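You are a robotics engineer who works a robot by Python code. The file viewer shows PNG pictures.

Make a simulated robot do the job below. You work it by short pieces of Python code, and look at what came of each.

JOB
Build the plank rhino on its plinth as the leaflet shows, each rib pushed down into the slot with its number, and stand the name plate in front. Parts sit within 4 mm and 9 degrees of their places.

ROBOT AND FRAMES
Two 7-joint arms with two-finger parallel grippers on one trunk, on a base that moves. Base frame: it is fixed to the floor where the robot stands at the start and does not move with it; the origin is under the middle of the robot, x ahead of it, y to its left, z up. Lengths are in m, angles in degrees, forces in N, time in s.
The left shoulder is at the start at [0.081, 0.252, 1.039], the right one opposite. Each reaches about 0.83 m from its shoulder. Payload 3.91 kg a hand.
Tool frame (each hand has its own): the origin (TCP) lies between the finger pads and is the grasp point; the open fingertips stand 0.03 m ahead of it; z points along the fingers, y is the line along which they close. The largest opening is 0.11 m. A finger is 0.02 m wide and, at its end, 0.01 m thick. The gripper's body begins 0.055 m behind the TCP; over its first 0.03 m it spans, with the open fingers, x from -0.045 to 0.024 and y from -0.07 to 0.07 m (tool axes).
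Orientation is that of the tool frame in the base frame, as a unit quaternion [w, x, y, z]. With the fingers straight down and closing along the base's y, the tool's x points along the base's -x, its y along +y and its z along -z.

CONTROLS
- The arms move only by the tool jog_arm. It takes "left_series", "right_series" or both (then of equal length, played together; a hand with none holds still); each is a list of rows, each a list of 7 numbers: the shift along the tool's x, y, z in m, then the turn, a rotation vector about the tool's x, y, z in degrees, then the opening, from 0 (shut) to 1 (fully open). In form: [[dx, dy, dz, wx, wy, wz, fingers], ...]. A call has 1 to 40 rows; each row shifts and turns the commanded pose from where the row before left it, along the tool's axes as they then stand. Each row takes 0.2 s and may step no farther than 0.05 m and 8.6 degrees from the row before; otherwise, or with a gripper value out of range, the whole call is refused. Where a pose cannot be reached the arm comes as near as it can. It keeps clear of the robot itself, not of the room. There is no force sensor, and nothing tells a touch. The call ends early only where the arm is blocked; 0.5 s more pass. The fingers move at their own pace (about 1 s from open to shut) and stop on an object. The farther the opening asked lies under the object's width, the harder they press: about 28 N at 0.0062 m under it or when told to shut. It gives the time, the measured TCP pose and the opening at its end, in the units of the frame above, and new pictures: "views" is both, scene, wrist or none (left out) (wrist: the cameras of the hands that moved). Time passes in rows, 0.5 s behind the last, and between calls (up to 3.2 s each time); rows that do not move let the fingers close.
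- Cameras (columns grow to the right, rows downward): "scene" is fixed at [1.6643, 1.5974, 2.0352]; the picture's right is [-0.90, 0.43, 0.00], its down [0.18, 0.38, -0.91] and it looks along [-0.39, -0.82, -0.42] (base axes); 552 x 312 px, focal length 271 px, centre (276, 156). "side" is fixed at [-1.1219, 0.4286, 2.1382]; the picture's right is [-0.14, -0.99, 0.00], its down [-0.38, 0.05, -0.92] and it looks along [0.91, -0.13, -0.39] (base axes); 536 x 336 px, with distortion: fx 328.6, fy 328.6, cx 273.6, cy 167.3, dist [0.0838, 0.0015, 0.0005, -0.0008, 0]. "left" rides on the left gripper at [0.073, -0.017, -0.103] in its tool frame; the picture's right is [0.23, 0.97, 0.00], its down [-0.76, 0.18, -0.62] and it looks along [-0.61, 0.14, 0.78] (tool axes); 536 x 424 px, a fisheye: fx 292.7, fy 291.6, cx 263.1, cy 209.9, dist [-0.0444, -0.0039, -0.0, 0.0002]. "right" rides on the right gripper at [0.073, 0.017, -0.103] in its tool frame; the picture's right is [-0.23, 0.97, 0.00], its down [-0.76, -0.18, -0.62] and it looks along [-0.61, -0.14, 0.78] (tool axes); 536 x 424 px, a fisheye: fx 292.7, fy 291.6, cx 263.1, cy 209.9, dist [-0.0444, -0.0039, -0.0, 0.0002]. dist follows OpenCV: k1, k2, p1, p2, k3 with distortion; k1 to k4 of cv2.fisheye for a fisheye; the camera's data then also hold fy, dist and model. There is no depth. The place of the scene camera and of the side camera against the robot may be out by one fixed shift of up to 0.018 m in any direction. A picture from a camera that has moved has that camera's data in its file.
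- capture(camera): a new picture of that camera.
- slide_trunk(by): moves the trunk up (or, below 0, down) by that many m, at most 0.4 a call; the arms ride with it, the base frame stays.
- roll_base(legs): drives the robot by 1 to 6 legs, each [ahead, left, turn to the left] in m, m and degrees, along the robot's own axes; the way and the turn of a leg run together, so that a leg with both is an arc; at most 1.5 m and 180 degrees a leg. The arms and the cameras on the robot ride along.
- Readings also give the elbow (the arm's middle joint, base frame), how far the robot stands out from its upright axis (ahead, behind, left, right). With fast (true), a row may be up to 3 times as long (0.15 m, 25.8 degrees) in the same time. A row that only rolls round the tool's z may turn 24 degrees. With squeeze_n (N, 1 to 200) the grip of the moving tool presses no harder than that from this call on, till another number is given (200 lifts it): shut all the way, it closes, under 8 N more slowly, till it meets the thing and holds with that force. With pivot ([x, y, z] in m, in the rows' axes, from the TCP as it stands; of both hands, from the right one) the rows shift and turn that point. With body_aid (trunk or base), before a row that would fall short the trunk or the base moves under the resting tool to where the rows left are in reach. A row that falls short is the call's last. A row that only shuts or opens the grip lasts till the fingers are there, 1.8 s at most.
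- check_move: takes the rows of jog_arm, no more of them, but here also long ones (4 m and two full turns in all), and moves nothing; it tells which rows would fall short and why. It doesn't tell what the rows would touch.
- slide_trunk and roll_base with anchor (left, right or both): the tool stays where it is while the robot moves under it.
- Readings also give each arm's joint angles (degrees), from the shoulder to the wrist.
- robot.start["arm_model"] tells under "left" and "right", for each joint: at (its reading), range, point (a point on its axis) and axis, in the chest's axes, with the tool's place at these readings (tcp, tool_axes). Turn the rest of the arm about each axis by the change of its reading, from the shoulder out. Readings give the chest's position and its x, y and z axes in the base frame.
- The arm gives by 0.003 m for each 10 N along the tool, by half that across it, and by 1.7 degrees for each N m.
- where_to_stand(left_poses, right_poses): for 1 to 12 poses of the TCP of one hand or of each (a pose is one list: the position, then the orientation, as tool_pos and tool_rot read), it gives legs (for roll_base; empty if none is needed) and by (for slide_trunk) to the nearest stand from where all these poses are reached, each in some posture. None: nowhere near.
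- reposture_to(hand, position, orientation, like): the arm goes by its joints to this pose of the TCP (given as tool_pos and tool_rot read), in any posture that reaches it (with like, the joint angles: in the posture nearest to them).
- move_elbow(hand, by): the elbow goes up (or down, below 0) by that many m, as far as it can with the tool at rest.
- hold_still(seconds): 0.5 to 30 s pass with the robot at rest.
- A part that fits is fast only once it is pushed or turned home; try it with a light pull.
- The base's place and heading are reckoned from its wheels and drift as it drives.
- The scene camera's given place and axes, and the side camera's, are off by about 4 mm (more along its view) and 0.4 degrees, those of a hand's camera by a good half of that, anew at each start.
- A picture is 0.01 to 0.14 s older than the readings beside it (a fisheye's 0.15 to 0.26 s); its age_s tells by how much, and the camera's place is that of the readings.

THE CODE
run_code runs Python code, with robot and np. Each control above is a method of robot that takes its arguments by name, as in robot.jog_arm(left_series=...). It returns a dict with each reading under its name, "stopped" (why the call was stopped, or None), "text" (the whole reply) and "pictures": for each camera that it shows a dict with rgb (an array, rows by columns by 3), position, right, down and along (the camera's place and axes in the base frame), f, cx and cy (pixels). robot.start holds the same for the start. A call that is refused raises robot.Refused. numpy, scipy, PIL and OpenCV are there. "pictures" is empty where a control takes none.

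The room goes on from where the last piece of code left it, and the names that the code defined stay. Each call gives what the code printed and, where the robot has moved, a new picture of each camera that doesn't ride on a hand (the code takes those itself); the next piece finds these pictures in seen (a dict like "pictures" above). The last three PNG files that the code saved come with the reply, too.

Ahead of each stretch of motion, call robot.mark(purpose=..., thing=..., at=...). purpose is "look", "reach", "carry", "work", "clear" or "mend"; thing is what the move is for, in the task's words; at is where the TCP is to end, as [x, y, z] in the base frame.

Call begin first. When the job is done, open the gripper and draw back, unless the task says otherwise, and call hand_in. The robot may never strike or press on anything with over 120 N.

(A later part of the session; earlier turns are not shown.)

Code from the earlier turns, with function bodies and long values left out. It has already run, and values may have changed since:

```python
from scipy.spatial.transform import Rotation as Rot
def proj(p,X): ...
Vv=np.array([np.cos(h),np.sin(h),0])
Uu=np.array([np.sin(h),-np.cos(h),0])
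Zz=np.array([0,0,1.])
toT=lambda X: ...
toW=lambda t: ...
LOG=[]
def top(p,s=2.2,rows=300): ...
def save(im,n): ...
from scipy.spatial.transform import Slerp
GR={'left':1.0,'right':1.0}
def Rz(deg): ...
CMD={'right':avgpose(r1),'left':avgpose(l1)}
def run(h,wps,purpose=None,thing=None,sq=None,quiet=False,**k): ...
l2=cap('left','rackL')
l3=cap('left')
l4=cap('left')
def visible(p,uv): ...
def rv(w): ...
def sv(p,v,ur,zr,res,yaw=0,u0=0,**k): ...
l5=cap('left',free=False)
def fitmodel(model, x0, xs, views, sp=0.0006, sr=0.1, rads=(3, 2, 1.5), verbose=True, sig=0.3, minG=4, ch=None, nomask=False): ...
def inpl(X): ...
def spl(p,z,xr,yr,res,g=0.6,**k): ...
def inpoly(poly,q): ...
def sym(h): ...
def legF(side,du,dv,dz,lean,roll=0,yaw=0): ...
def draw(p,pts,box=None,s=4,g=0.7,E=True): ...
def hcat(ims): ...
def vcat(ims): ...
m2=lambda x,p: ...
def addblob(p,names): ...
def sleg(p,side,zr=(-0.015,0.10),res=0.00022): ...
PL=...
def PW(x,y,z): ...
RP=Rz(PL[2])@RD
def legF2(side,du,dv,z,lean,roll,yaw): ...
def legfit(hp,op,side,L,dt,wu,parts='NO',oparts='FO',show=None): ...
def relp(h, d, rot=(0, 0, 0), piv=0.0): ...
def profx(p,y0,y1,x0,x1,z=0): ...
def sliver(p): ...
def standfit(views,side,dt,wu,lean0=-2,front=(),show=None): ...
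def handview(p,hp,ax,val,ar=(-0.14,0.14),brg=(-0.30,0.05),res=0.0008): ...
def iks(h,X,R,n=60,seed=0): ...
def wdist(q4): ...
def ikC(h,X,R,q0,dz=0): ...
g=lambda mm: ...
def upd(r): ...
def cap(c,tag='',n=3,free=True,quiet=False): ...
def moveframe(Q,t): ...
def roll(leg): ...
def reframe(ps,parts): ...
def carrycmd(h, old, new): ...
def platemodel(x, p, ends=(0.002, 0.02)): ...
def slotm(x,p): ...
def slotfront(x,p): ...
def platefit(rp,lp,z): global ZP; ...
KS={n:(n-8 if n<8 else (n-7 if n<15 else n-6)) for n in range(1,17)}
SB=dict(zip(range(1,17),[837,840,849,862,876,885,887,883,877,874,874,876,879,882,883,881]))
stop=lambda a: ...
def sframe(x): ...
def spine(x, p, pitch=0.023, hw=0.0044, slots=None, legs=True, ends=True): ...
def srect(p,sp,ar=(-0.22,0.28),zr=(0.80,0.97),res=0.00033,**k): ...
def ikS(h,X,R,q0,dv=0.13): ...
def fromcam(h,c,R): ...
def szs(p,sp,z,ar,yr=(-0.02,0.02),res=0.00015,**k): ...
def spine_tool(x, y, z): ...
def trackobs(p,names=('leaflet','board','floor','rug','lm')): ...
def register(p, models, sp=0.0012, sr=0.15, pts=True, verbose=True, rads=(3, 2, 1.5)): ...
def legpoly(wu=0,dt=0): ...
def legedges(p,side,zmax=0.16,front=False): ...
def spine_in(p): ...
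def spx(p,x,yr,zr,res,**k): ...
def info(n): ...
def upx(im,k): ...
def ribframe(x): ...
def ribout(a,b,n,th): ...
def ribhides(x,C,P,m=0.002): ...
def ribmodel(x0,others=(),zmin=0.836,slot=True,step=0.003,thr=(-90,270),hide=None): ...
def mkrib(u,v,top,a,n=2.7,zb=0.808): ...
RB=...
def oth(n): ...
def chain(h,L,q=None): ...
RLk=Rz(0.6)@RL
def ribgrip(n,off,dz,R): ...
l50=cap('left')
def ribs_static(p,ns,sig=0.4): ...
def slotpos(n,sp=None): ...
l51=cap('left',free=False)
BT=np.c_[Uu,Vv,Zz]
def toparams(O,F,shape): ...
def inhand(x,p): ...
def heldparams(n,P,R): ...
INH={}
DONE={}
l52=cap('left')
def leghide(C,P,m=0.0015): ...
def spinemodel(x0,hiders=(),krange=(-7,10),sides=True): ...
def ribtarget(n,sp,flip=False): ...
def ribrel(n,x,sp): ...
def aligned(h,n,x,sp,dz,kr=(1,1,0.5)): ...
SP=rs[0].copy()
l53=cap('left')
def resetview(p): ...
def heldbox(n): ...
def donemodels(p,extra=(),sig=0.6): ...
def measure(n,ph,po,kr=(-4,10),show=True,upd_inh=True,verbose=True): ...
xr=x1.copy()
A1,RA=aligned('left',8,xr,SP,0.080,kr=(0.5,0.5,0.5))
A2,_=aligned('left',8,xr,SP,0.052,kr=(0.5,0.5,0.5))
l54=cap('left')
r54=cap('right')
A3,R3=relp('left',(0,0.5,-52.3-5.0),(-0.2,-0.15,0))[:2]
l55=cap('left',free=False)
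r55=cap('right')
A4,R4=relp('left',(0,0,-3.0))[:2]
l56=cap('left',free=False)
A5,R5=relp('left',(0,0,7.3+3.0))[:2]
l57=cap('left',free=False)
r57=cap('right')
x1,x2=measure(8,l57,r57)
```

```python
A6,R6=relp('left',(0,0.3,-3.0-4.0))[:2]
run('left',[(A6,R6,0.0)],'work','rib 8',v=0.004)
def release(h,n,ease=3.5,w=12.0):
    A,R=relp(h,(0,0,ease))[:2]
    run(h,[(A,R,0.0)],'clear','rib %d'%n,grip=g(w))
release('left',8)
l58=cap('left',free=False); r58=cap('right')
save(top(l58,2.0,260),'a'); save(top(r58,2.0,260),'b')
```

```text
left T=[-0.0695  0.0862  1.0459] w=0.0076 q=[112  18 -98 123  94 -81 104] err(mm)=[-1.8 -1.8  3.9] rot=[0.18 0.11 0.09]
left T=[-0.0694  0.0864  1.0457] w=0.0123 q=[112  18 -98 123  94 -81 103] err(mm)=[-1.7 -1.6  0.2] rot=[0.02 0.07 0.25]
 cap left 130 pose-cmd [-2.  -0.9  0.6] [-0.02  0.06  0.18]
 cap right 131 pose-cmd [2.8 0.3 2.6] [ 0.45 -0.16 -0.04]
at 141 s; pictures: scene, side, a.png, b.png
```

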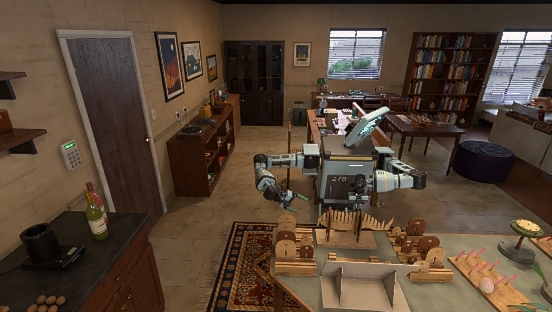

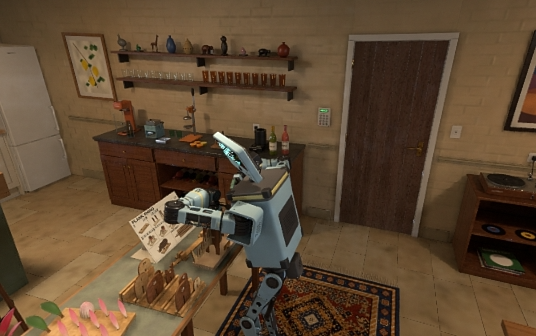

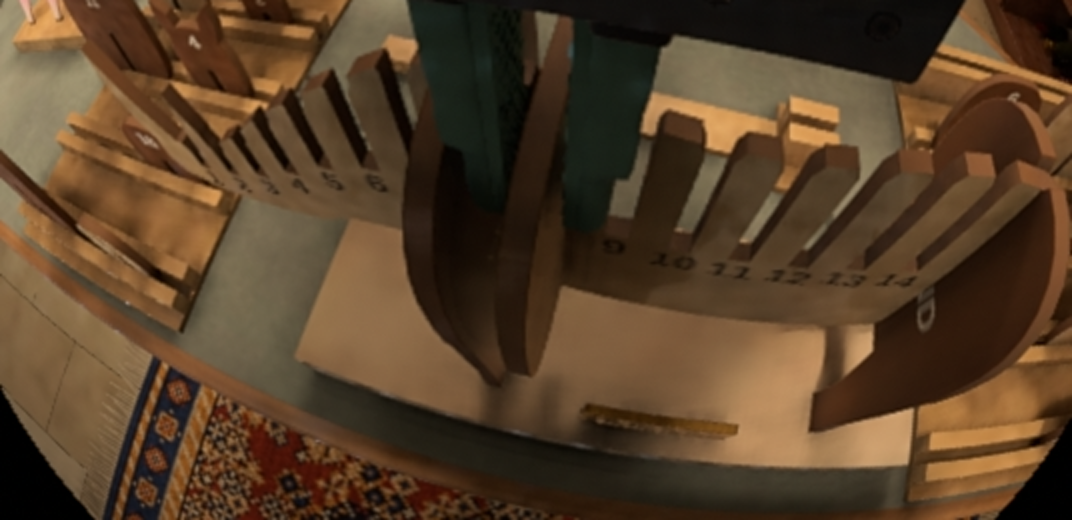

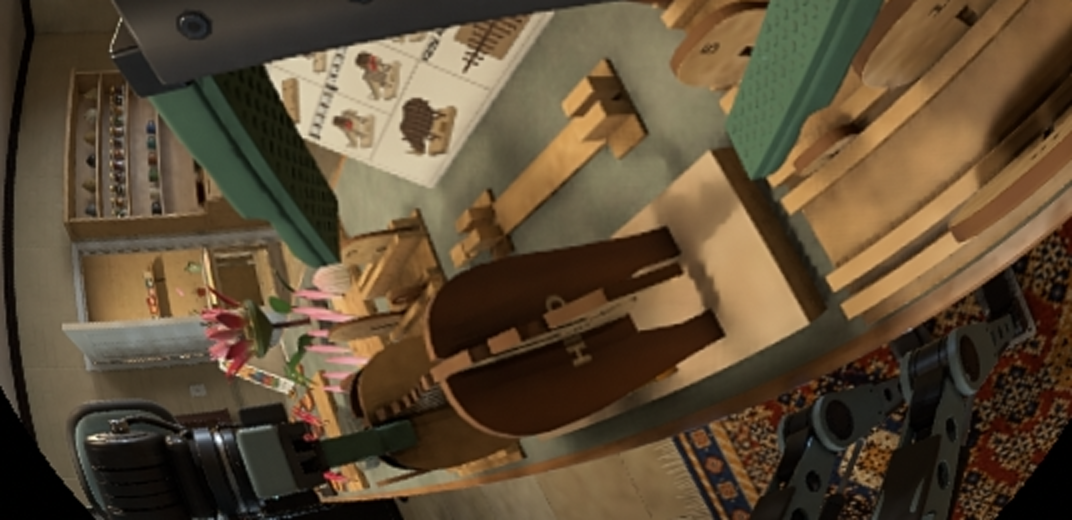

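```python
DONE[8]=toparams(*ribtarget(8,SP),RB[8][5:8]); DONE[8][4]-=0.0015
del_={}
RACK={k:v.copy() for k,v in RB.items()}
INRACK=set([13,11,7])
def oth(n): return [RB[k] for k in INRACK if k!=n]
def tohover(h,n,Rk,off=0.02,dz=0.006,hov=0.045,via=None,w=30,zup=1.105):
    G=ribgrip(n,off,dz,Rk); P,R=CMD[h]
    up_=np.r_[P[:2],zup]; top_=np.r_[G[:2],max(G[2]+hov+0.05,1.06)]
    Rm=Slerp([0,1],Rot.from_matrix([R,Rk]))(0.5).as_matrix()
    mid=np.r_[(up_[:2]+top_[:2])/2,zup+0.012]
    wp=[(up_,R,GR[h],0.02),(mid,Rm,g(w),0.12),(top_,Rk,g(w),0.05),(G+Zz*hov,Rk,g(w))] if via is None else [(up_,R,GR[h],0.02)]+via+[(top_,Rk,g(w),0.05),(G+Zz*hov,Rk,g(w))]
    run(h,wp,'reach','rib %d'%n,tail=2)
    return cap(h)
l59=tohover('left',11,RLk); r59=cap('right')
register(l59,ribs_static(l59,(13,11,7)),pts=False,sp=0.002,sr=0.2,rads=(4,3,2,1.5))
print(toT(l59['P']),toT(CMD['left'][0]))
save(top(l59,2.0,260),'a'); save(top(r59,2.0,260),'b')
```

```text
left T=[-0.4665  0.2125  1.0007] w=0.0297 q=[ 112   72 -107  104   90  -80  123] err(mm)=[-0.3 -2.5  0.5] rot=[-0.22 -0.06  0.07]
 cap left 132 pose-cmd [-0.9 -1.9  0. ] [-0.21 -0.14  0.16]
 cap right 133 pose-cmd [2.7 0.3 2.5] [ 0.44 -0.16 -0.04]
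  reg 132 left [132, 69, 136] med 0.30 pts 0  [-0.49 -0.02 -0.52  0.23 -0.16 -0.26] sd [0.23 0.14 0.1 ]
[-0.4675  0.2129  0.9997] [-0.4662  0.215   1.0002]
at 145 s; pictures: scene, side, a.png, b.png
```

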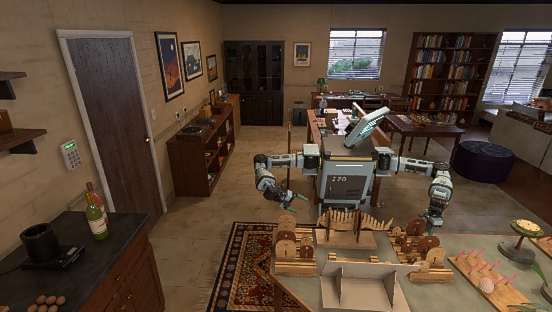

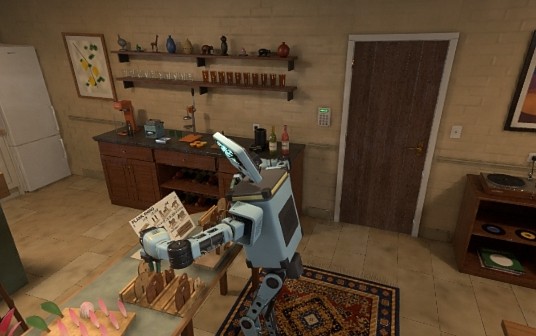

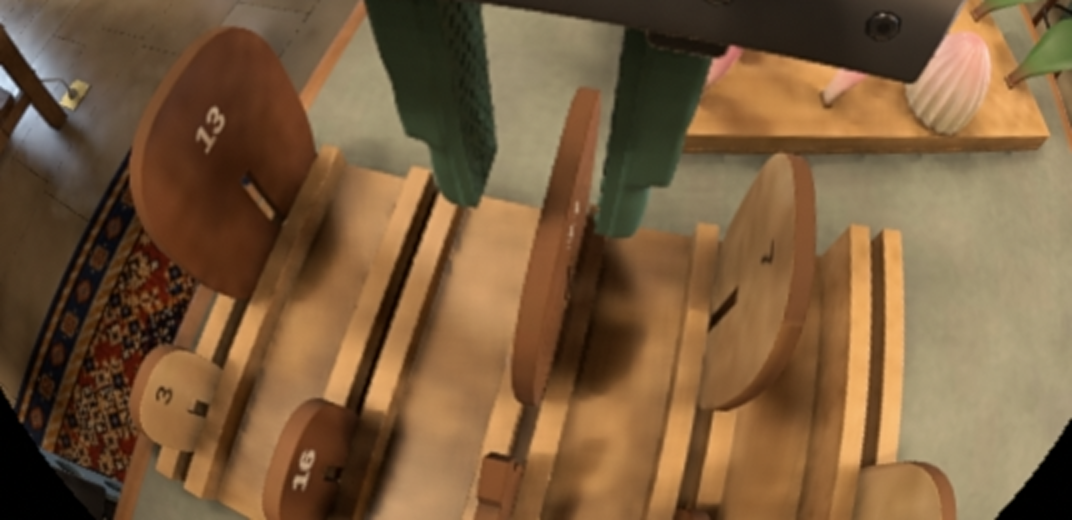

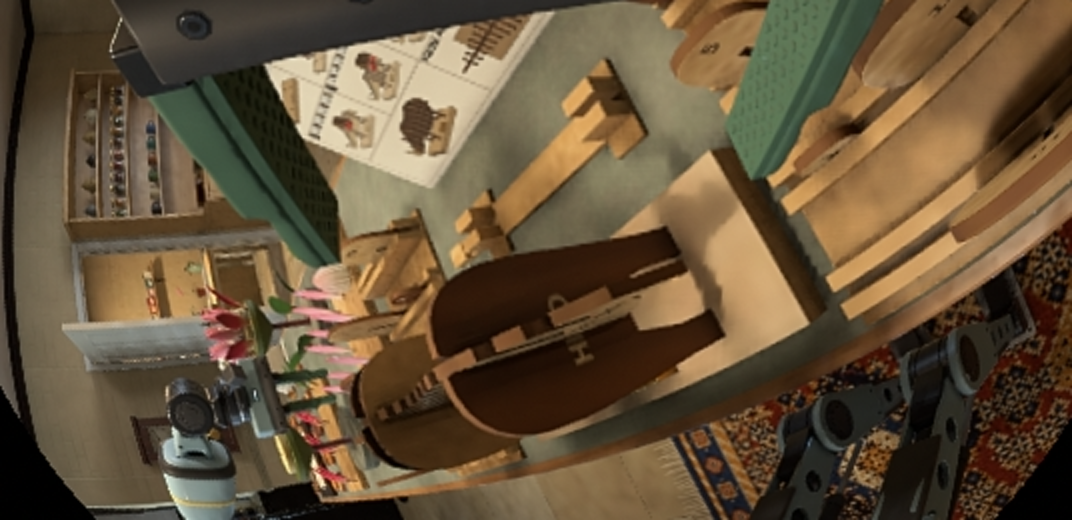

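```python
RB[3]=mkrib(-0.3645,0.053,0.885,0.028,2.8); RB[16]=mkrib(-0.3655,0.134,0.887,0.0345,2.8); RB[2]=mkrib(-0.367,0.298,0.868,0.024,2.8); RB[15]=mkrib(-0.368,0.380,0.925,0.045,2.8)
RB[4]=mkrib(-0.366,0.216,0.902,0.033,2.8)
for n in (3,16,2,15,4): RB[n][2]=0.6
EAR=RB[4].copy(); EAR[6]=0.085; EAR[7]=6; EAR[5]=0.036
l51['held']=(-0.085,0.045,0.0,0.16)
out=[]
for n in (3,16,2,15):
    o=[RB[k] for k in (13,8,11,7,3,16,2,15) if k!=n]+[EAR]
    m=ribmodel(RB[n],o,zmin=0.857 if n==15 else 0.834,step=0.002)
    V=[p for p in (l2,l3,l4,l5,l50,l51,l59) if visible(p,proj(p,ribframe(RB[n])[0]+Zz*0.02)).all()]
    r=fitmodel(m,RB[n],np.array([0.003,0.002,0.3,1,0.003,0.003,0.003,0.05,0]),V,rads=(3,2,1.5,1.5),sp=0.0003,sr=0.05,verbose=False)
    print(n,[p['id'] for p in V],np.round(r[0],4),'top %.4f bot %.4f'%(r[0][4]+r[0][6],r[0][4]-r[0][6]),np.round(r[1][[0,1,4,5,6]],4)); RB[n]=r[0]
    out.append(hcat([draw(p,m(RB[n],p)[0],s=3) for p in V if len(m(RB[n],p)[0])>5]))
save(vcat(out),'a')
```

```text
3 [15, 116, 118, 132] [-0.3638  0.0525  0.7345  0.713   0.8451  0.0278  0.0385  2.8017  0.    ] top 0.8836 bot 0.8065 [0.0002 0.0006 0.0011 0.0001 0.0006]
16 [12, 15, 21, 132] [-0.3652  0.1342  0.5707  0.0892  0.8471  0.0344  0.0406  2.7908  0.    ] top 0.8877 bot 0.8066 [0.0002 0.0003 0.0006 0.0001 0.0004]
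2 [12, 15, 21] [-0.3657  0.2975  0.6336  0.2202  0.8383  0.0244  0.0309  2.7923  0.    ] top 0.8693 bot 0.8074 [0.0007 0.0004 0.0011 0.0006 0.0011]
15 [12, 13] [-0.3674  0.3812  0.7316 -0.4287  0.8638  0.0467  0.0587  2.778   0.    ] top 0.9225 bot 0.8051 [0.0003 0.0007 0.0011 0.0002 0.0007]
at 145 s; pictures: a.png
```

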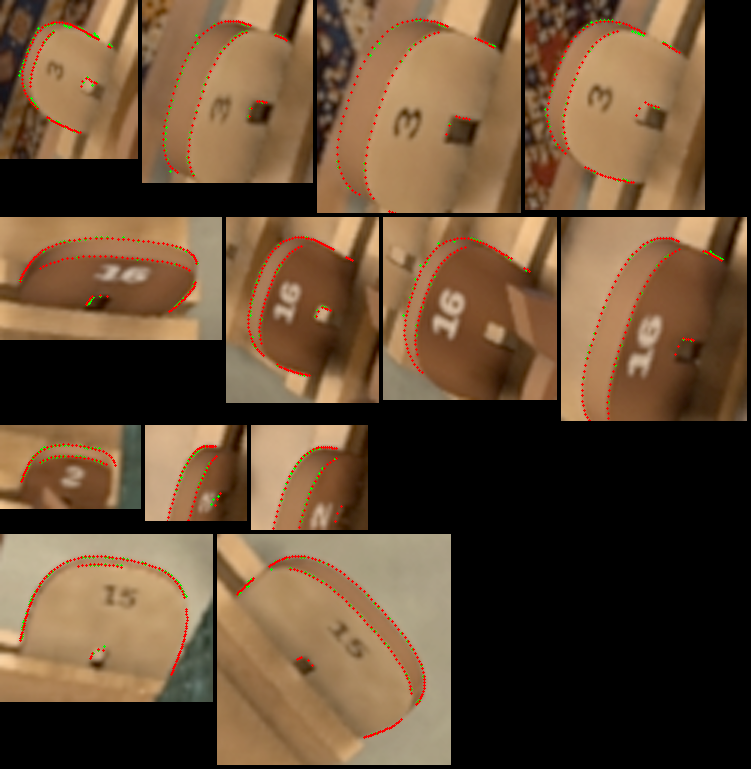

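```python
def riberr(n,p):
    pred=p['cmd'][0]+p['cmd'][1]@INH[n][0]; meas=p['P']+p['R']@INH[n][0]
    return np.round((meas-pred)@BT*1000,1), np.round(np.degrees(Rot.from_matrix(p['R']@p['cmd'][1].T).as_rotvec())@BT,2)
for p in (l52,l53,l54,l55): print(riberr(8,p))
INRACK=set([13,11,7,3,16,2,15])
def oth(n): return [RB[k] for k in INRACK if k!=n]+([EAR] if 4 not in DONE and n!=4 else [])
def ribs_static(p,ns,sig=0.4):
    L=[]
    for n in ns:
        mm=ribmodel(RB[n],oth(n),zmin=0.857 if n==15 else 0.836)(RB[n],p)
        if len(mm[0])>3: L.append(mm+(sig,False))
    return L
def grasp(h,n,Rk,corr,nb,off=0.02,dz=0.006,w=20):
    G=ribgrip(n,off,dz,Rk)
    run(h,[(G-BT@np.array(corr)/1000,Rk,g(w))],'reach','rib %d'%n,v=0.02,grip=0.0,tail=1)
    p=cap(h,free=False)
    p['held']=(-off-RB[n][5]-0.003,-off+RB[n][5]+0.003,0.0,2*RB[n][6]+0.01)
    register(p,ribs_static(p,nb),pts=False,sp=0.002,sr=0.2)
    print('P',toT(p['P']),'plan',toT(G)); del p['held']
    m=ribmodel(RB[n],oth(n),slot=False)
    r=fitmodel(m,RB[n],np.array([0.0006,0.002,1,1,0.0006,0,0,0,0]),[p],sp=1e-5,sr=0.001)
    INH[n]=inhand(r[0],p); print('shift',np.round(r[0]-RB[n],4)[:5],'INH',np.round(INH[n][0]*1000,1),np.round(np.degrees(Rot.from_matrix(INH[n][1]@np.diag(np.sign(np.diag(INH[n][1])))).as_rotvec()),2))
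    save(hcat([top(p,1.6,260),draw(p,m(r[0],p)[0],s=2.5)]),'a')
    INRACK.discard(n)
    return p
l60=grasp('left',11,RLk,(-0.8,-1.0,-1.5),(13,7,3,16))
```

```text
(array([-0.3, -2. ,  0.5]), array([-0.43, -0.16,  0.17]))
(array([0.4, 0.4, 3.8]), array([-0.13,  0.18,  0.22]))
(array([ 0.3, -0.1,  1.3]), array([0.1 , 0.29, 0.36]))
(array([-0.2,  0.2,  4.5]), array([0.33, 0.38, 0.23]))
left T=[-0.4653  0.2149  0.9563] w=0.0072 q=[ 106   70 -108  102   88  -74  123] err(mm)=[ 0.1 -1.2 -0.4] rot=[0.08 0.14 0.21]
 cap left 134 pose-cmd [-0.  -1.5 -0.4] [0.01 0.02 0.2 ]
  reg 134 left [114, 125, 58, 61] med 0.25 pts 0  [-0.67  1.09 -0.57 -0.13 -0.78 -0.19] sd [0.09 0.12 0.11]
P [-0.4665  0.2152  0.9557] plan [-0.4662  0.215   0.9552]
  view 134 left 50 / 152 med 0.17 [-0.  0.  0. -0.  0.  0.]
shift [ 0.0003  0.001  -0.6541  0.6582 -0.0003] INH [-20.5  -1.5  77.8] [0.6  0.02 0.88]
at 147 s; pictures: scene, side, a.png
```

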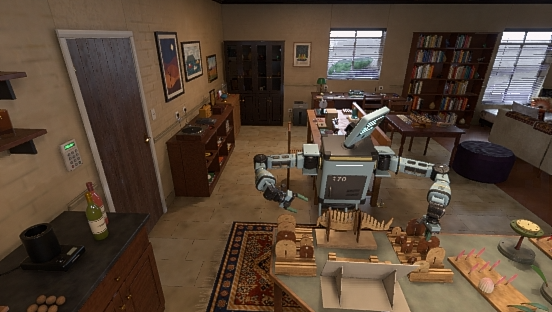

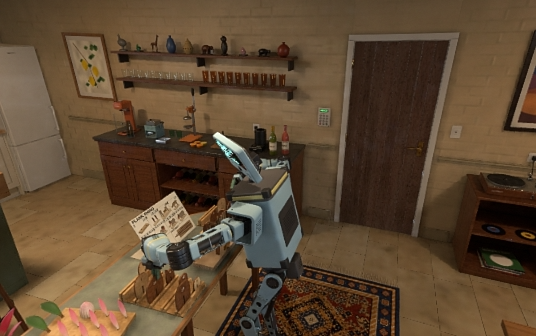

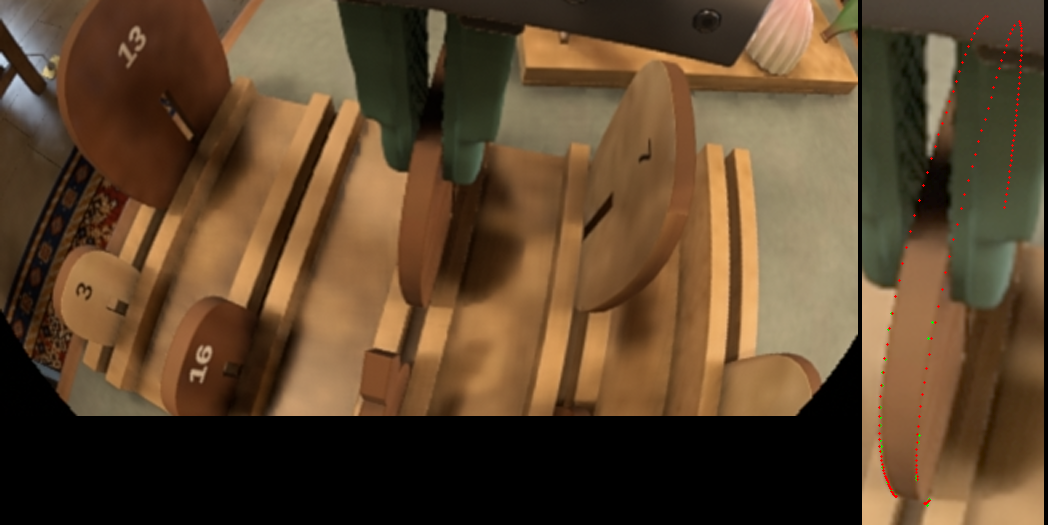

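```python
def nominal_inh(n,sx=1):
    o=INH[n][0].copy(); o[1]=-0.0002
    INH[n]=(o,np.diag([1.,-1,-1]))
nominal_inh(11)
def hoverpose(n,R,clear=0.008):
    ztop=max(stop(23*KS[n]-6.4),stop(23*KS[n]+6.4))
    dz=(ztop-SB[n])/1000+RB[n][6]+clear
    return slotpos(n)+Zz*dz-R@INH[n][0],dz
def carry(h,n,Rk,Rp=None,ztr=None,clear=0.008,lift=None,vias=None):
    Rp=RP if Rp is None else Rp
    H,dz=hoverpose(n,Rp,clear); P=CMD[h][0]
    drop=INH[n][0][2]+RB[n][6]
    ztr=max(1.046+0.022+drop,H[2]+0.025) if ztr is None else ztr
    lift=(0.965+drop+0.025) if lift is None else lift
    S=Slerp([0,1],Rot.from_matrix([Rk,Rp]))
    d=H-P; d[2]=0
    wp=[(np.r_[P[:2],lift],Rk,0.0,0.05)]
    if vias is None:
        L=np.linalg.norm(d)
        wp+=[(np.r_[(P+d*min(0.10/L,0.35))[:2],ztr-0.012],S(0.3).as_matrix(),0.0,0.08),(np.r_[(P+d*0.7)[:2],ztr],S(0.85).as_matrix(),0.0,0.08)]
    else: wp+=vias
    wp+=[(np.r_[H[:2],ztr],Rp,0.0,0.02),(H,Rp,0.0)]
    run(h,wp,'carry','rib %d'%n,tail=2)
    return cap(h)
l61=carry('left',11,RLk); r61=cap('right')
x1,x2=measure(11,l61,r61); print(riberr(11,l61))
```

```text
left T=[0.0032 0.0845 1.1847] w=0.0071 q=[127   7 -86 107 114 -89 100] err(mm)=[ 1.8 -3.3  0.3] rot=[ 0.24 -0.28 -0.19]
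 cap left 135 pose-cmd [ 1.6 -2.   0.2] [ 0.19 -0.26 -0.15]
 cap right 136 pose-cmd [2.9 0.3 2.4] [ 0.43 -0.15 -0.04]
  reg 135 left [291, 76] med 0.24 pts 0  [-0.12  1.41  1.58 -0.06  0.03  0.2 ] sd [0.23 0.24 0.18]
in hand [-21.2  -0.2  77.8] [ 0.22 -0.   -0.31]
hand cam REL [  1.15   0.45 147.13] [-0.02 -0.46 -0.01]
Traceback (most recent call last):
  File "code127", line 29, in measure
    register(po,[sm(SP,po)+(0.3,False),plinth(PL,'O')+(0.8,False),legedges(po,1 if po['cam']=='right' else -1,0.19)+(1.2,False)]+donemodels(po,[x1]),pts=False,verbose=verbose)
                                                                                                                                 ~~~~~~~~~~^^^^^^^^^
  File "code127", line 9, in donemodels
    mm=ribmodel(x,o,zmin=0,slot=False,thr=(-10,190),hide=lambda p,P:leghide(p['position'],P)|(np.abs((P-PW(0,0,0))@frame(PL[:4])[1][:,1])<0.009))(x,p)
  File "code114", line 43, in m
    if hide is not None: keep&=~hide(p,Pw)
                                ~~~~^^^^^^
  File "code127", line 9, in <lambda>
    mm=ribmodel(x,o,zmin=0,slot=False,thr=(-10,190),hide=lambda p,P:leghide(p['position'],P)|(np.abs((P-PW(0,0,0))@frame(PL[:4])[1][:,1])<0.009))(x,p)
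                                                                                                                   ~~~~~^^^^^^^^
TypeError: frame() missing 3 required positional arguments: 'v0', 'yaw', and 'z'
at 152 s; pictures: scene, side
```

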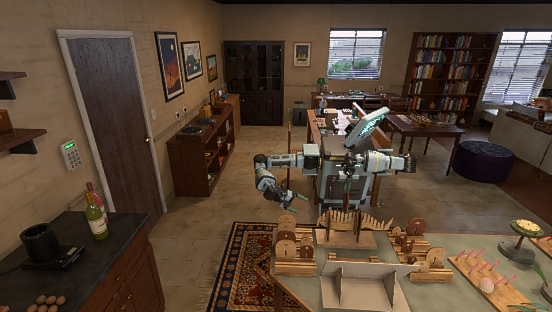

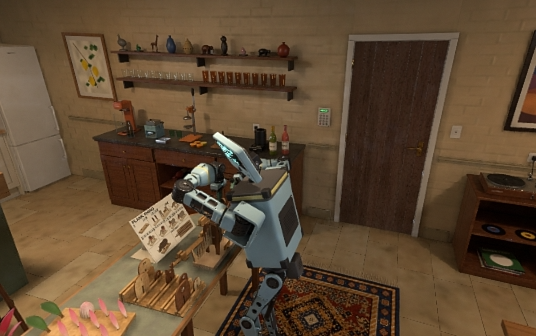

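```python
PY=Rz(PL[2])@Vv; PX=Rz(PL[2])@Uu
def donemodels(p,extra=(),sig=0.6):
    L=[]
    for k,x in DONE.items():
        o=[y for j,y in DONE.items() if j!=k]+list(extra)
        mm=ribmodel(x,o,zmin=0,slot=False,thr=(-10,190),hide=lambda p,P:leghide(p['position'],P)|(np.abs((P-PW(0,0,0))@PY)<0.009))(x,p)
        if len(mm[0])>3: L.append(mm+(sig,False))
    return L
x1,x2=measure(11,l61,r61); print(riberr(11,l61))
save(hcat([spx(r61,0.0044,(-0.03,0.03),(0.17,0.29),0.00015),spl(l61,0.193,(-0.045,0.045),(-0.03,0.03),0.00015)]),'b')
```

```text
reg 135 left [291, 76] med 0.24 pts 0  [-0.12  1.41  1.58 -0.06  0.03  0.2 ] sd [0.23 0.24 0.18]
in hand [-21.2  -0.2  77.8] [ 0.22 -0.   -0.31]
hand cam REL [  1.15   0.45 147.13] [-0.02 -0.46 -0.01]
  reg 136 right [38, 92, 137, 40] med 0.21 pts 0  [ 1.5   0.74  0.65 -0.43  0.26  0.01] sd [0.39 0.38 0.59]
  view 136 right 137 / 166 med 0.28 [-0.  0.  0. -0. -0.  0.]
observer REL [  1.14   0.6  145.14] [-0.15 -0.46 -0.01]
(array([ 1.1, -0.6,  1.8]), array([ 0.12, -0.26,  0.05]))
at 152 s; pictures: a.png, b.png
```

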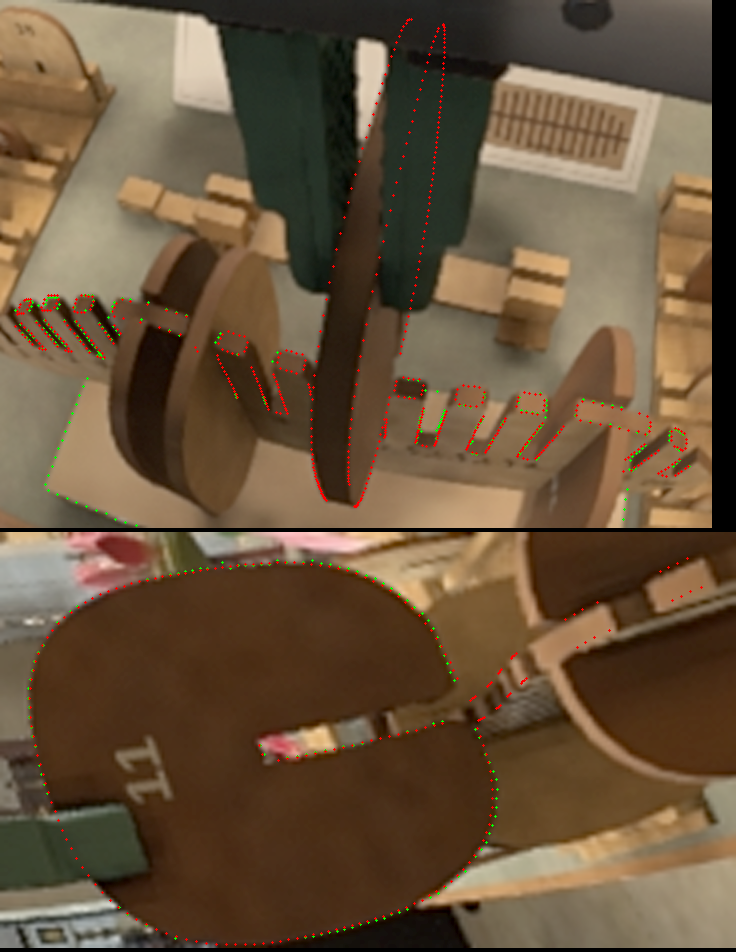

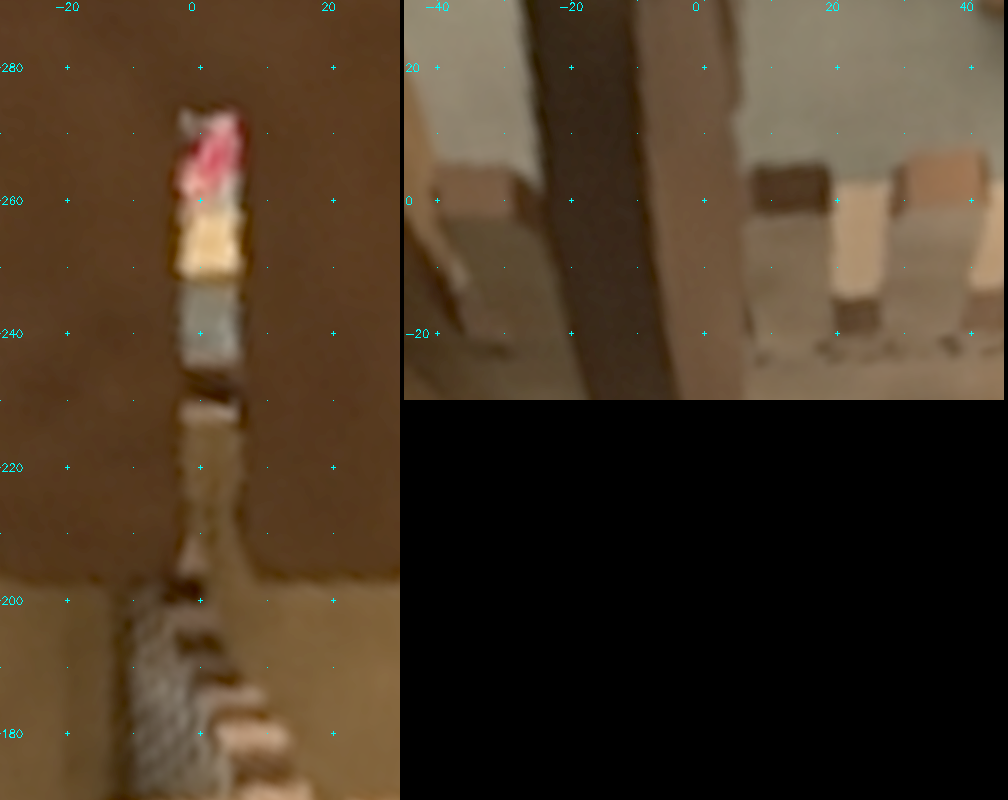

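```python
EXP={'left':np.array([0.3,0.0]),'right':np.array([0.0,0.0])}
def godown(h,n,p,x1,dz_end,v=0.012,x2=None,purpose='carry',kr=0.7,tail=1):
    # predicted rib pose after a slow descent: commanded pose + usual offset
    d,e=ribrel(n,x1,SP)
    if x2 is not None: d[1]=(d[1]+ribrel(n,x2,SP)[0][1])/2
    er=riberr(n,p)[0]
    dd=d.copy(); dd[:2]+=EXP[h]-er[:2]; dd[2]-=er[2]
    piv=INH[n][0][2]
    P,R=CMD[h]; O=P+R@INH[n][0]; Fs=sframe(SP)[1]
    D=rv(Fs@np.radians(-e*kr*np.array([1,1,0.6])))
    def at(dz): return O-Fs@np.array([dd[0],dd[1],dd[2]-dz*1000])/1000+D@(P-O)
    print('corr',np.round(-dd[:2],2),'from dz',round(dd[2],1))
    run(h,[(at(dd[2]/1000-0.005),D@R,0.0,0.003),(at(dz_end),D@R,0.0)],purpose,'rib %d'%n,v=v,tail=tail)
godown('left',11,l61,x1,0.048,x2=x2)
l62=cap('left'); r62=cap('right')
x1,x2=measure(11,l62,r62); print(riberr(11,l62))
```

```text
corr [-0.35 -1.12] from dz 145.3
left T=[0.0011 0.0853 1.0877] w=0.0071 q=[119   6 -96 112 103 -81 103] err(mm)=[-0.4 -1.6  0.6] rot=[ 0.06  0.03 -0.04]
 cap left 137 pose-cmd [-1.2 -0.8  0.5] [ 0.04 -0.04 -0.05]
 cap right 138 pose-cmd [2.7 0.1 2.4] [ 0.43 -0.16 -0.04]
  reg 137 left [248, 58] med 0.29 pts 0  [ 1.59  0.33  2.06 -0.15  0.11 -0.01] sd [0.12 0.11 0.11]
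in hand [-21.1  -0.4  77.8] [ 0.23  0.   -0.21]
hand cam REL [-0.07  0.   50.51] [-0.29  0.1  -0.2 ]
  reg 138 right [37, 92, 151] med 0.20 pts 0  [ 1.54  0.36  0.98 -0.35  0.13  0.1 ] sd [0.43 0.42 0.61]
  view 138 right 94 / 104 med 0.17 [-0.  0.  0.  0.  0. -0.]
observer REL [-0.06 -0.32 49.04] [-0.08  0.1  -0.2 ]
(array([0.1, 0.1, 2.5]), array([-0.15, -0.02, -0.05]))
at 154 s; pictures: scene, side, a.png
```

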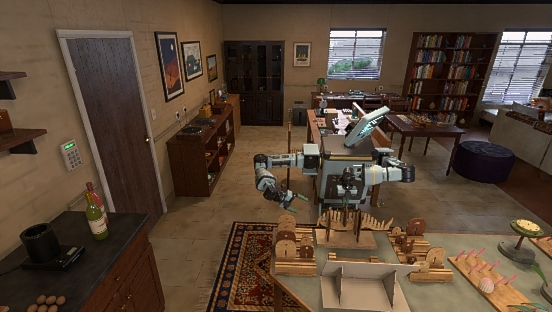

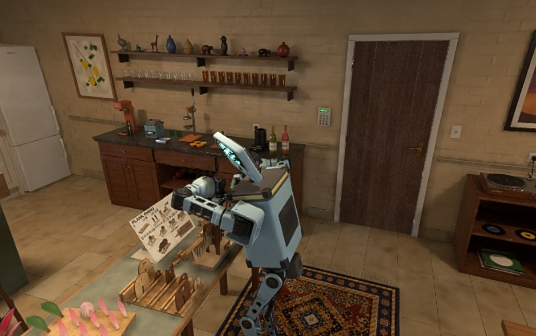

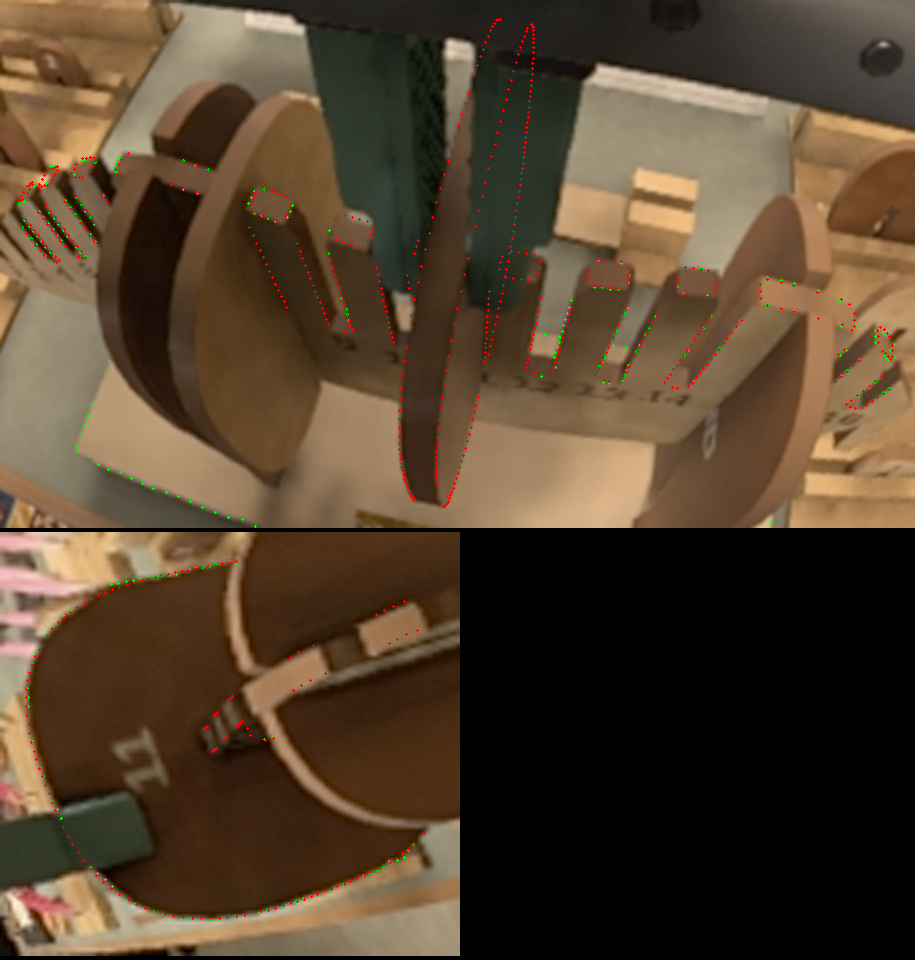

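```python
def push(h,n,dmm,v=0.009):
    A,R=relp(h,(0,0,-dmm))[:2]
    run(h,[(A,R,0.0)],'work','rib %d'%n,v=v,tail=1)
    return cap(h,free=False)
l63=push('left',11,48+5.5); r63=cap('right')
x1,x2=measure(11,l63,r63); print(riberr(11,l63))
```

```text
left T=[0.0019 0.0844 1.0374] w=0.0071 q=[ 114    5 -100  112   96  -78  105] err(mm)=[ 0.4 -2.5  3.8] rot=[ 0.41 -0.05 -0.04]
 cap left 139 pose-cmd [-0.2 -2.2  4.2] [ 0.43 -0.08 -0.05]
 cap right 140 pose-cmd [ 3.6 -0.3  1.9] [ 0.4  -0.12 -0.1 ]
  reg 139 left [183, 46] med 0.32 pts 0  [ 0.74  1.06 -0.16  0.09  0.1  -0.01] sd [0.08 0.07 0.09]
in hand [-21.1  -0.4  77.8] [ 0.19  0.   -0.19]
hand cam REL [-0.28 -0.52 -1.21] [ 0.33  0.21 -0.23]
  reg 140 right [53, 86, 139, 37] med 0.22 pts 0  [ 0.62  0.94  1.27 -0.39  0.12  0.13] sd [0.36 0.32 0.55]
  view 140 right 64 / 74 med 0.16 [-0.  0.  0.  0.  0. -0.]
observer REL [-0.28 -0.4  -4.99] [ 0.44  0.21 -0.23]
(array([-0.1, -0.3,  4.2]), array([ 0.46,  0.06, -0.07]))
at 156 s; pictures: scene, side, a.png
```

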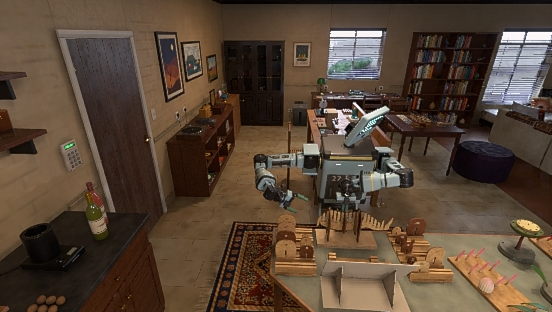

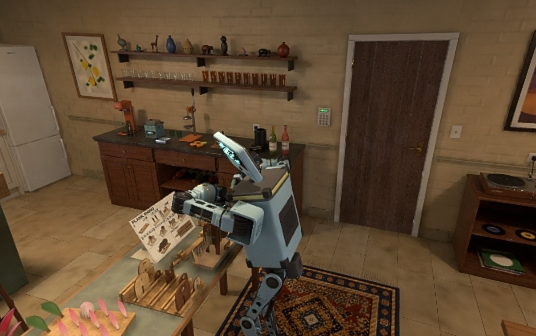

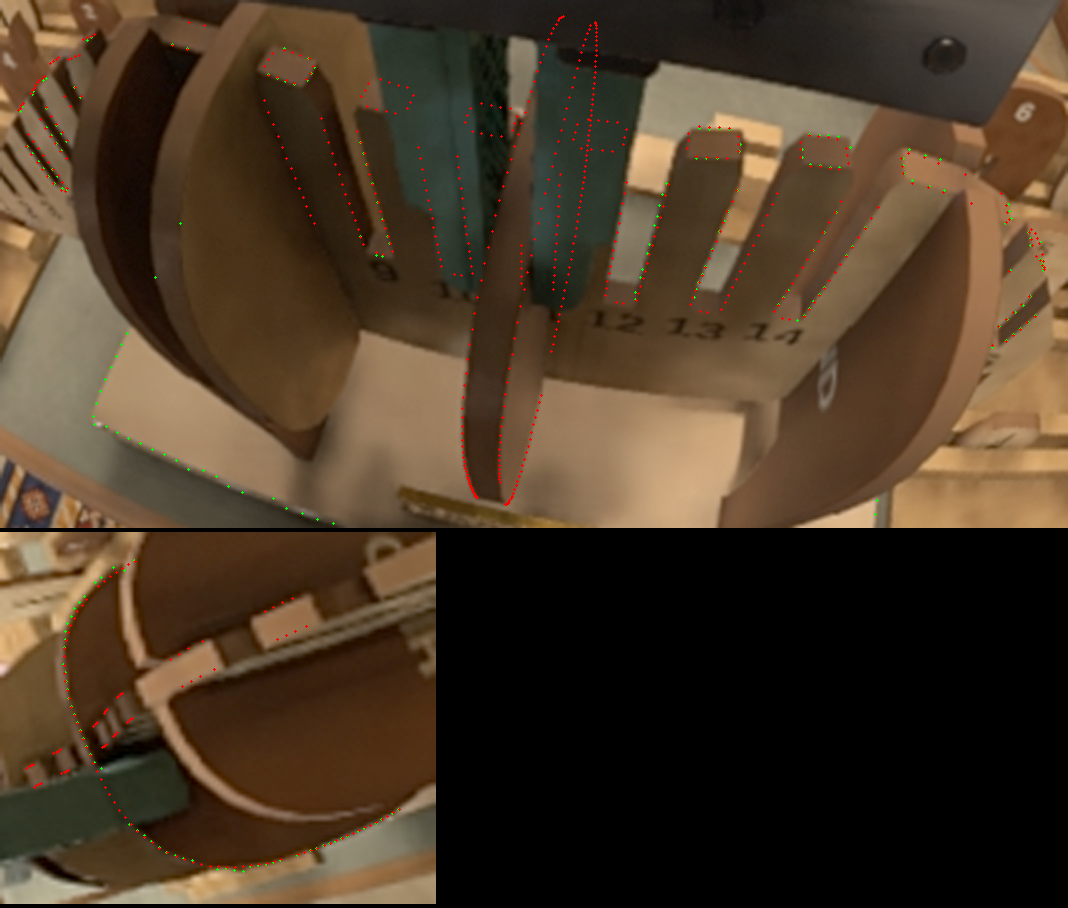

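```python
C=[p for p in LOG if p.get('cam') in ('left','right') and 'P' in p]
sel=[]
for p in C:
    X=toW([[0.36,0.04,0.92],[0.36,0.12,0.92],[0.36,0.2,0.92],[0.36,0.28,0.92],[0.238,0.12,0.85],[0.238,0.2,0.87],[0.238,0.28,0.88]]) if False else np.array([toW(t) for t in [[0.36,0.04,0.92],[0.36,0.12,0.92],[0.36,0.2,0.92],[0.36,0.28,0.92],[0.238,0.12,0.85],[0.238,0.2,0.87],[0.238,0.28,0.88]]])
    vis=visible(p,proj(p,X)); d=np.linalg.norm(X-p['position'],axis=1)
    if (vis&(d<0.42)).sum()>=2: print(p['id'],p['cam'],toT(p['position']).round(3),vis.astype(int),d.round(2),'dv' in p)
```

```text
11 right [ 0.408 -0.038  1.157] [1 1 1 1 1 1 1] [0.25 0.29 0.34 0.4  0.38 0.41 0.45] True
14 right [0.287 0.21  1.213] [0 1 1 1 0 0 0] [0.35 0.32 0.3  0.31 0.38 0.35 0.34] True
16 right [0.292 0.38  1.204] [1 1 1 1 1 1 0] [0.45 0.39 0.34 0.31 0.44 0.38 0.34] True
22 right [0.29  0.383 1.132] [1 1 1 1 1 1 1] [0.41 0.34 0.29 0.25 0.39 0.32 0.28] False
23 left [0.109 0.033 1.18 ] [0 1 1 1 1 1 1] [0.36 0.37 0.4  0.44 0.37 0.38 0.41] True
24 right [0.349 0.075 1.313] [0 1 1 1 1 1 1] [0.4  0.4  0.41 0.44 0.48 0.47 0.49] True
25 left [0.11  0.032 1.148] [0 1 1 0 1 1 1] [0.34 0.35 0.38 0.42 0.34 0.35 0.39] True
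26 right [0.35  0.074 1.314] [0 1 1 1 1 1 1] [0.4  0.4  0.41 0.44 0.48 0.48 0.49] True
27 left [0.111 0.032 1.135] [0 1 1 0 1 1 0] [0.33 0.34 0.37 0.41 0.32 0.34 0.38] True
28 right [0.35  0.073 1.315] [0 1 1 1 1 1 1] [0.4  0.4  0.41 0.45 0.48 0.48 0.49] True
29 left [0.111 0.032 1.135] [0 1 1 0 1 1 0] [0.33 0.34 0.37 0.41 0.32 0.34 0.38] True
30 right [0.349 0.074 1.314] [0 1 1 1 1 1 1] [0.4  0.4  0.41 0.44 0.48 0.47 0.49] True
31 left [0.111 0.033 1.136] [0 1 1 0 1 1 0] [0.33 0.34 0.37 0.41 0.32 0.34 0.38] True
32 right [0.35  0.074 1.315] [0 1 1 1 1 1 1] [0.4  0.4  0.41 0.45 0.48 0.48 0.49] True
33 left [0.111 0.033 1.136] [0 1 1 0 1 1 0] [0.33 0.34 0.37 0.41 0.32 0.34 0.38] True
34 right [0.35  0.074 1.315] [0 1 1 1 1 1 1] [0.4  0.4  0.41 0.45 0.48 0.48 0.49] True
35 left [0.111 0.032 1.142] [0 1 1 0 1 1 1] [0.33 0.35 0.37 0.42 0.33 0.34 0.38] True
36 right [0.35  0.074 1.314] [0 1 1 1 1 1 1] [0.4  0.4  0.41 0.45 0.48 0.48 0.49] True
37 left [0.111 0.032 1.159] [0 1 1 0 1 1 1] [0.35 0.36 0.38 0.43 0.35 0.36 0.39] False
38 right [0.349 0.074 1.314] [0 1 1 1 1 1 1] [0.4  0.4  0.41 0.44 0.48 0.47 0.49] False
39 left [0.111 0.032 1.159] [0 1 1 0 1 1 1] [0.35 0.36 0.38 0.42 0.35 0.36 0.39] True
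40 right [0.35  0.074 1.314] [0 1 1 1 1 1 1] [0.4  0.4  0.41 0.44 0.48 0.47 0.49] True
41 left [0.111 0.03  1.134] [0 1 1 0 1 1 0] [0.33 0.34 0.37 0.41 0.32 0.34 0.38] True
42 right [0.35  0.073 1.314] [0 1 1 1 1 1 1] [0.4  0.4  0.41 0.45 0.48 0.48 0.49] True
43 left [0.11  0.033 1.138] [0 1 1 0 1 1 0] [0.33 0.34 0.37 0.41 0.33 0.34 0.38] True
44 right [0.351 0.074 1.315] [0 1 1 1 1 1 1] [0.4  0.4  0.41 0.45 0.48 0.48 0.49] True
45 left [0.111 0.033 1.134] [0 1 1 0 1 1 0] [0.33 0.34 0.37 0.41 0.32 0.34 0.38] True
46 right [0.35  0.074 1.314] [0 1 1 1 1 1 1] [0.4  0.4  0.41 0.44 0.48 0.48 0.49] True
47 left [0.11  0.033 1.133] [0 1 1 0 1 1 0] [0.33 0.34 0.37 0.41 0.32 0.34 0.38] True
48 right [0.349 0.075 1.314] [0 1 1 1 1 1 1] [0.4  0.4  0.41 0.44 0.48 0.47 0.49] True
49 left [0.109 0.032 1.134] [0 1 1 0 1 1 0] [0.33 0.34 0.37 0.41 0.32 0.34 0.38] True
50 right [0.35  0.074 1.314] [0 1 1 1 1 1 1] [0.4  0.4  0.41 0.44 0.48 0.48 0.49] True
51 left [0.107 0.032 1.134] [0 1 1 0 1 1 0] [0.33 0.34 0.37 0.41 0.32 0.34 0.38] True
52 right [0.35  0.074 1.314] [0 1 1 1 1 1 1] [0.4  0.4  0.41 0.44 0.48 0.48 0.49] True
53 left [0.106 0.032 1.134] [0 1 1 0 1 1 0] [0.33 0.34 0.37 0.41 0.33 0.34 0.38] True
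54 right [0.35  0.074 1.314] [0 1 1 1 1 1 1] [0.4  0.4  0.41 0.44 0.48 0.48 0.49] True
55 left [0.106 0.031 1.132] [0 1 1 0 1 1 0] [0.33 0.34 0.37 0.41 0.32 0.34 0.38] True
56 right [0.35  0.074 1.314] [0 1 1 1 1 1 1] [0.4  0.4  0.41 0.44 0.48 0.47 0.49] True
57 left [0.11  0.033 1.115] [0 0 1 0 1 1 0] [0.32 0.33 0.36 0.4  0.31 0.32 0.36] True
58 right [0.35  0.074 1.314] [0 1 1 1 1 1 1] [0.4  0.4  0.41 0.44 0.48 0.48 0.49] True
59 left [0.11  0.032 1.114] [0 0 1 0 1 1 0] [0.32 0.33 0.36 0.4  0.31 0.32 0.36] True
60 right [0.35  0.074 1.314] [0 1 1 1 1 1 1] [0.4  0.4  0.41 0.44 0.48 0.47 0.49] True
61 left [0.11  0.032 1.121] [0 0 1 0 1 1 0] [0.32 0.33 0.36 0.41 0.31 0.33 0.37] True
62 right [0.35  0.074 1.314] [0 1 1 1 1 1 1] [0.4  0.4  0.41 0.44 0.48 0.47 0.49] True
63 left [0.11  0.032 1.132] [0 1 1 0 1 1 0] [0.33 0.34 0.37 0.41 0.32 0.34 0.38] True
64 left [0.111 0.032 1.114] [0 0 1 0 1 1 0] [0.32 0.33 0.36 0.4  0.31 0.32 0.36] True
65 right [0.348 0.075 1.314] [0 1 1 1 1 1 1] [0.4  0.4  0.41 0.44 0.48 0.47 0.49] True
67 right [0.349 0.074 1.314] [0 1 1 1 1 1 1] [0.4  0.4  0.41 0.44 0.48 0.47 0.49] True
84 right [0.077 0.033 1.213] [1 1 1 1 1 1 1] [0.41 0.42 0.44 0.48 0.41 0.41 0.44] True
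90 right [-0.018 -0.077  0.955] [0 0 0 0 1 1 0] [0.4  0.43 0.47 0.52 0.34 0.39 0.45] True
104 right [0.375 0.059 1.163] [1 1 0 0 1 1 0] [0.24 0.25 0.28 0.33 0.35 0.35 0.38] True
109 right [0.375 0.06  1.162] [1 1 0 0 1 1 0] [0.24 0.25 0.28 0.33 0.35 0.35 0.38] True
111 right [0.375 0.06  1.163] [1 1 0 0 1 1 0] [0.24 0.25 0.28 0.33 0.35 0.35 0.38] True
113 right [0.375 0.06  1.162] [1 1 0 0 1 1 0] [0.24 0.25 0.28 0.33 0.35 0.35 0.38] True
115 right [0.373 0.059 1.162] [1 1 0 0 1 1 0] [0.24 0.25 0.28 0.33 0.35 0.35 0.38] False
117 right [0.375 0.061 1.163] [1 1 0 0 1 1 0] [0.24 0.25 0.28 0.33 0.35 0.35 0.38] False
120 right [0.374 0.06  1.163] [1 1 0 0 1 1 0] [0.24 0.25 0.28 0.33 0.35 0.35 0.38] True
122 right [0.374 0.06  1.163] [1 1 0 0 1 1 0] [0.24 0.25 0.28 0.33 0.35 0.35 0.38] True
124 right [0.374 0.06  1.163] [1 1 0 0 1 1 0] [0.24 0.25 0.28 0.33 0.35 0.35 0.38] True
126 right [0.374 0.059 1.162] [1 1 0 0 1 1 0] [0.24 0.25 0.28 0.33 0.35 0.35 0.38] True
129 right [0.373 0.06  1.162] [1 1 0 0 1 1 0] [0.24 0.25 0.28 0.33 0.35 0.35 0.38] True
131 right [0.373 0.06  1.162] [1 1 0 0 1 1 0] [0.24 0.25 0.28 0.33 0.35 0.35 0.38] False
133 right [0.373 0.06  1.162] [1 1 0 0 1 1 0] [0.24 0.25 0.28 0.33 0.35 0.35 0.38] False
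136 right [0.373 0.06  1.162] [1 1 0 0 1 1 0] [0.24 0.25 0.28 0.33 0.35 0.35 0.38] True
138 right [0.373 0.06  1.162] [1 1 0 0 1 1 0] [0.24 0.25 0.28 0.33 0.34 0.35 0.38] True
139 left [0.019 0.011 1.142] [0 0 0 0 1 1 0] [0.41 0.42 0.45 0.49 0.38 0.4  0.43] True
140 right [0.374 0.06  1.161] [1 1 0 0 1 1 0] [0.24 0.25 0.28 0.33 0.34 0.35 0.38] True
at 156 s; pictures: none, as the robot has not moved
```

```python
ID={p['id']:p for p in LOG if 'id' in p}
rows=[]
for p,s in ((ID[11],-0.004),(ID[16],0.004)):
    rows.append(hcat([sv(p,v+s,(0.19,0.43),(0.80,0.97),0.00085,step=0.02) for v in (0.040,0.1215,0.203,0.2845)]))
save(vcat(rows),'a')
save(vcat([top(ID[11],1.8,260),top(ID[16],1.8,260)]),'b')
```

```text
at 156 s; pictures: a.png, b.png
```

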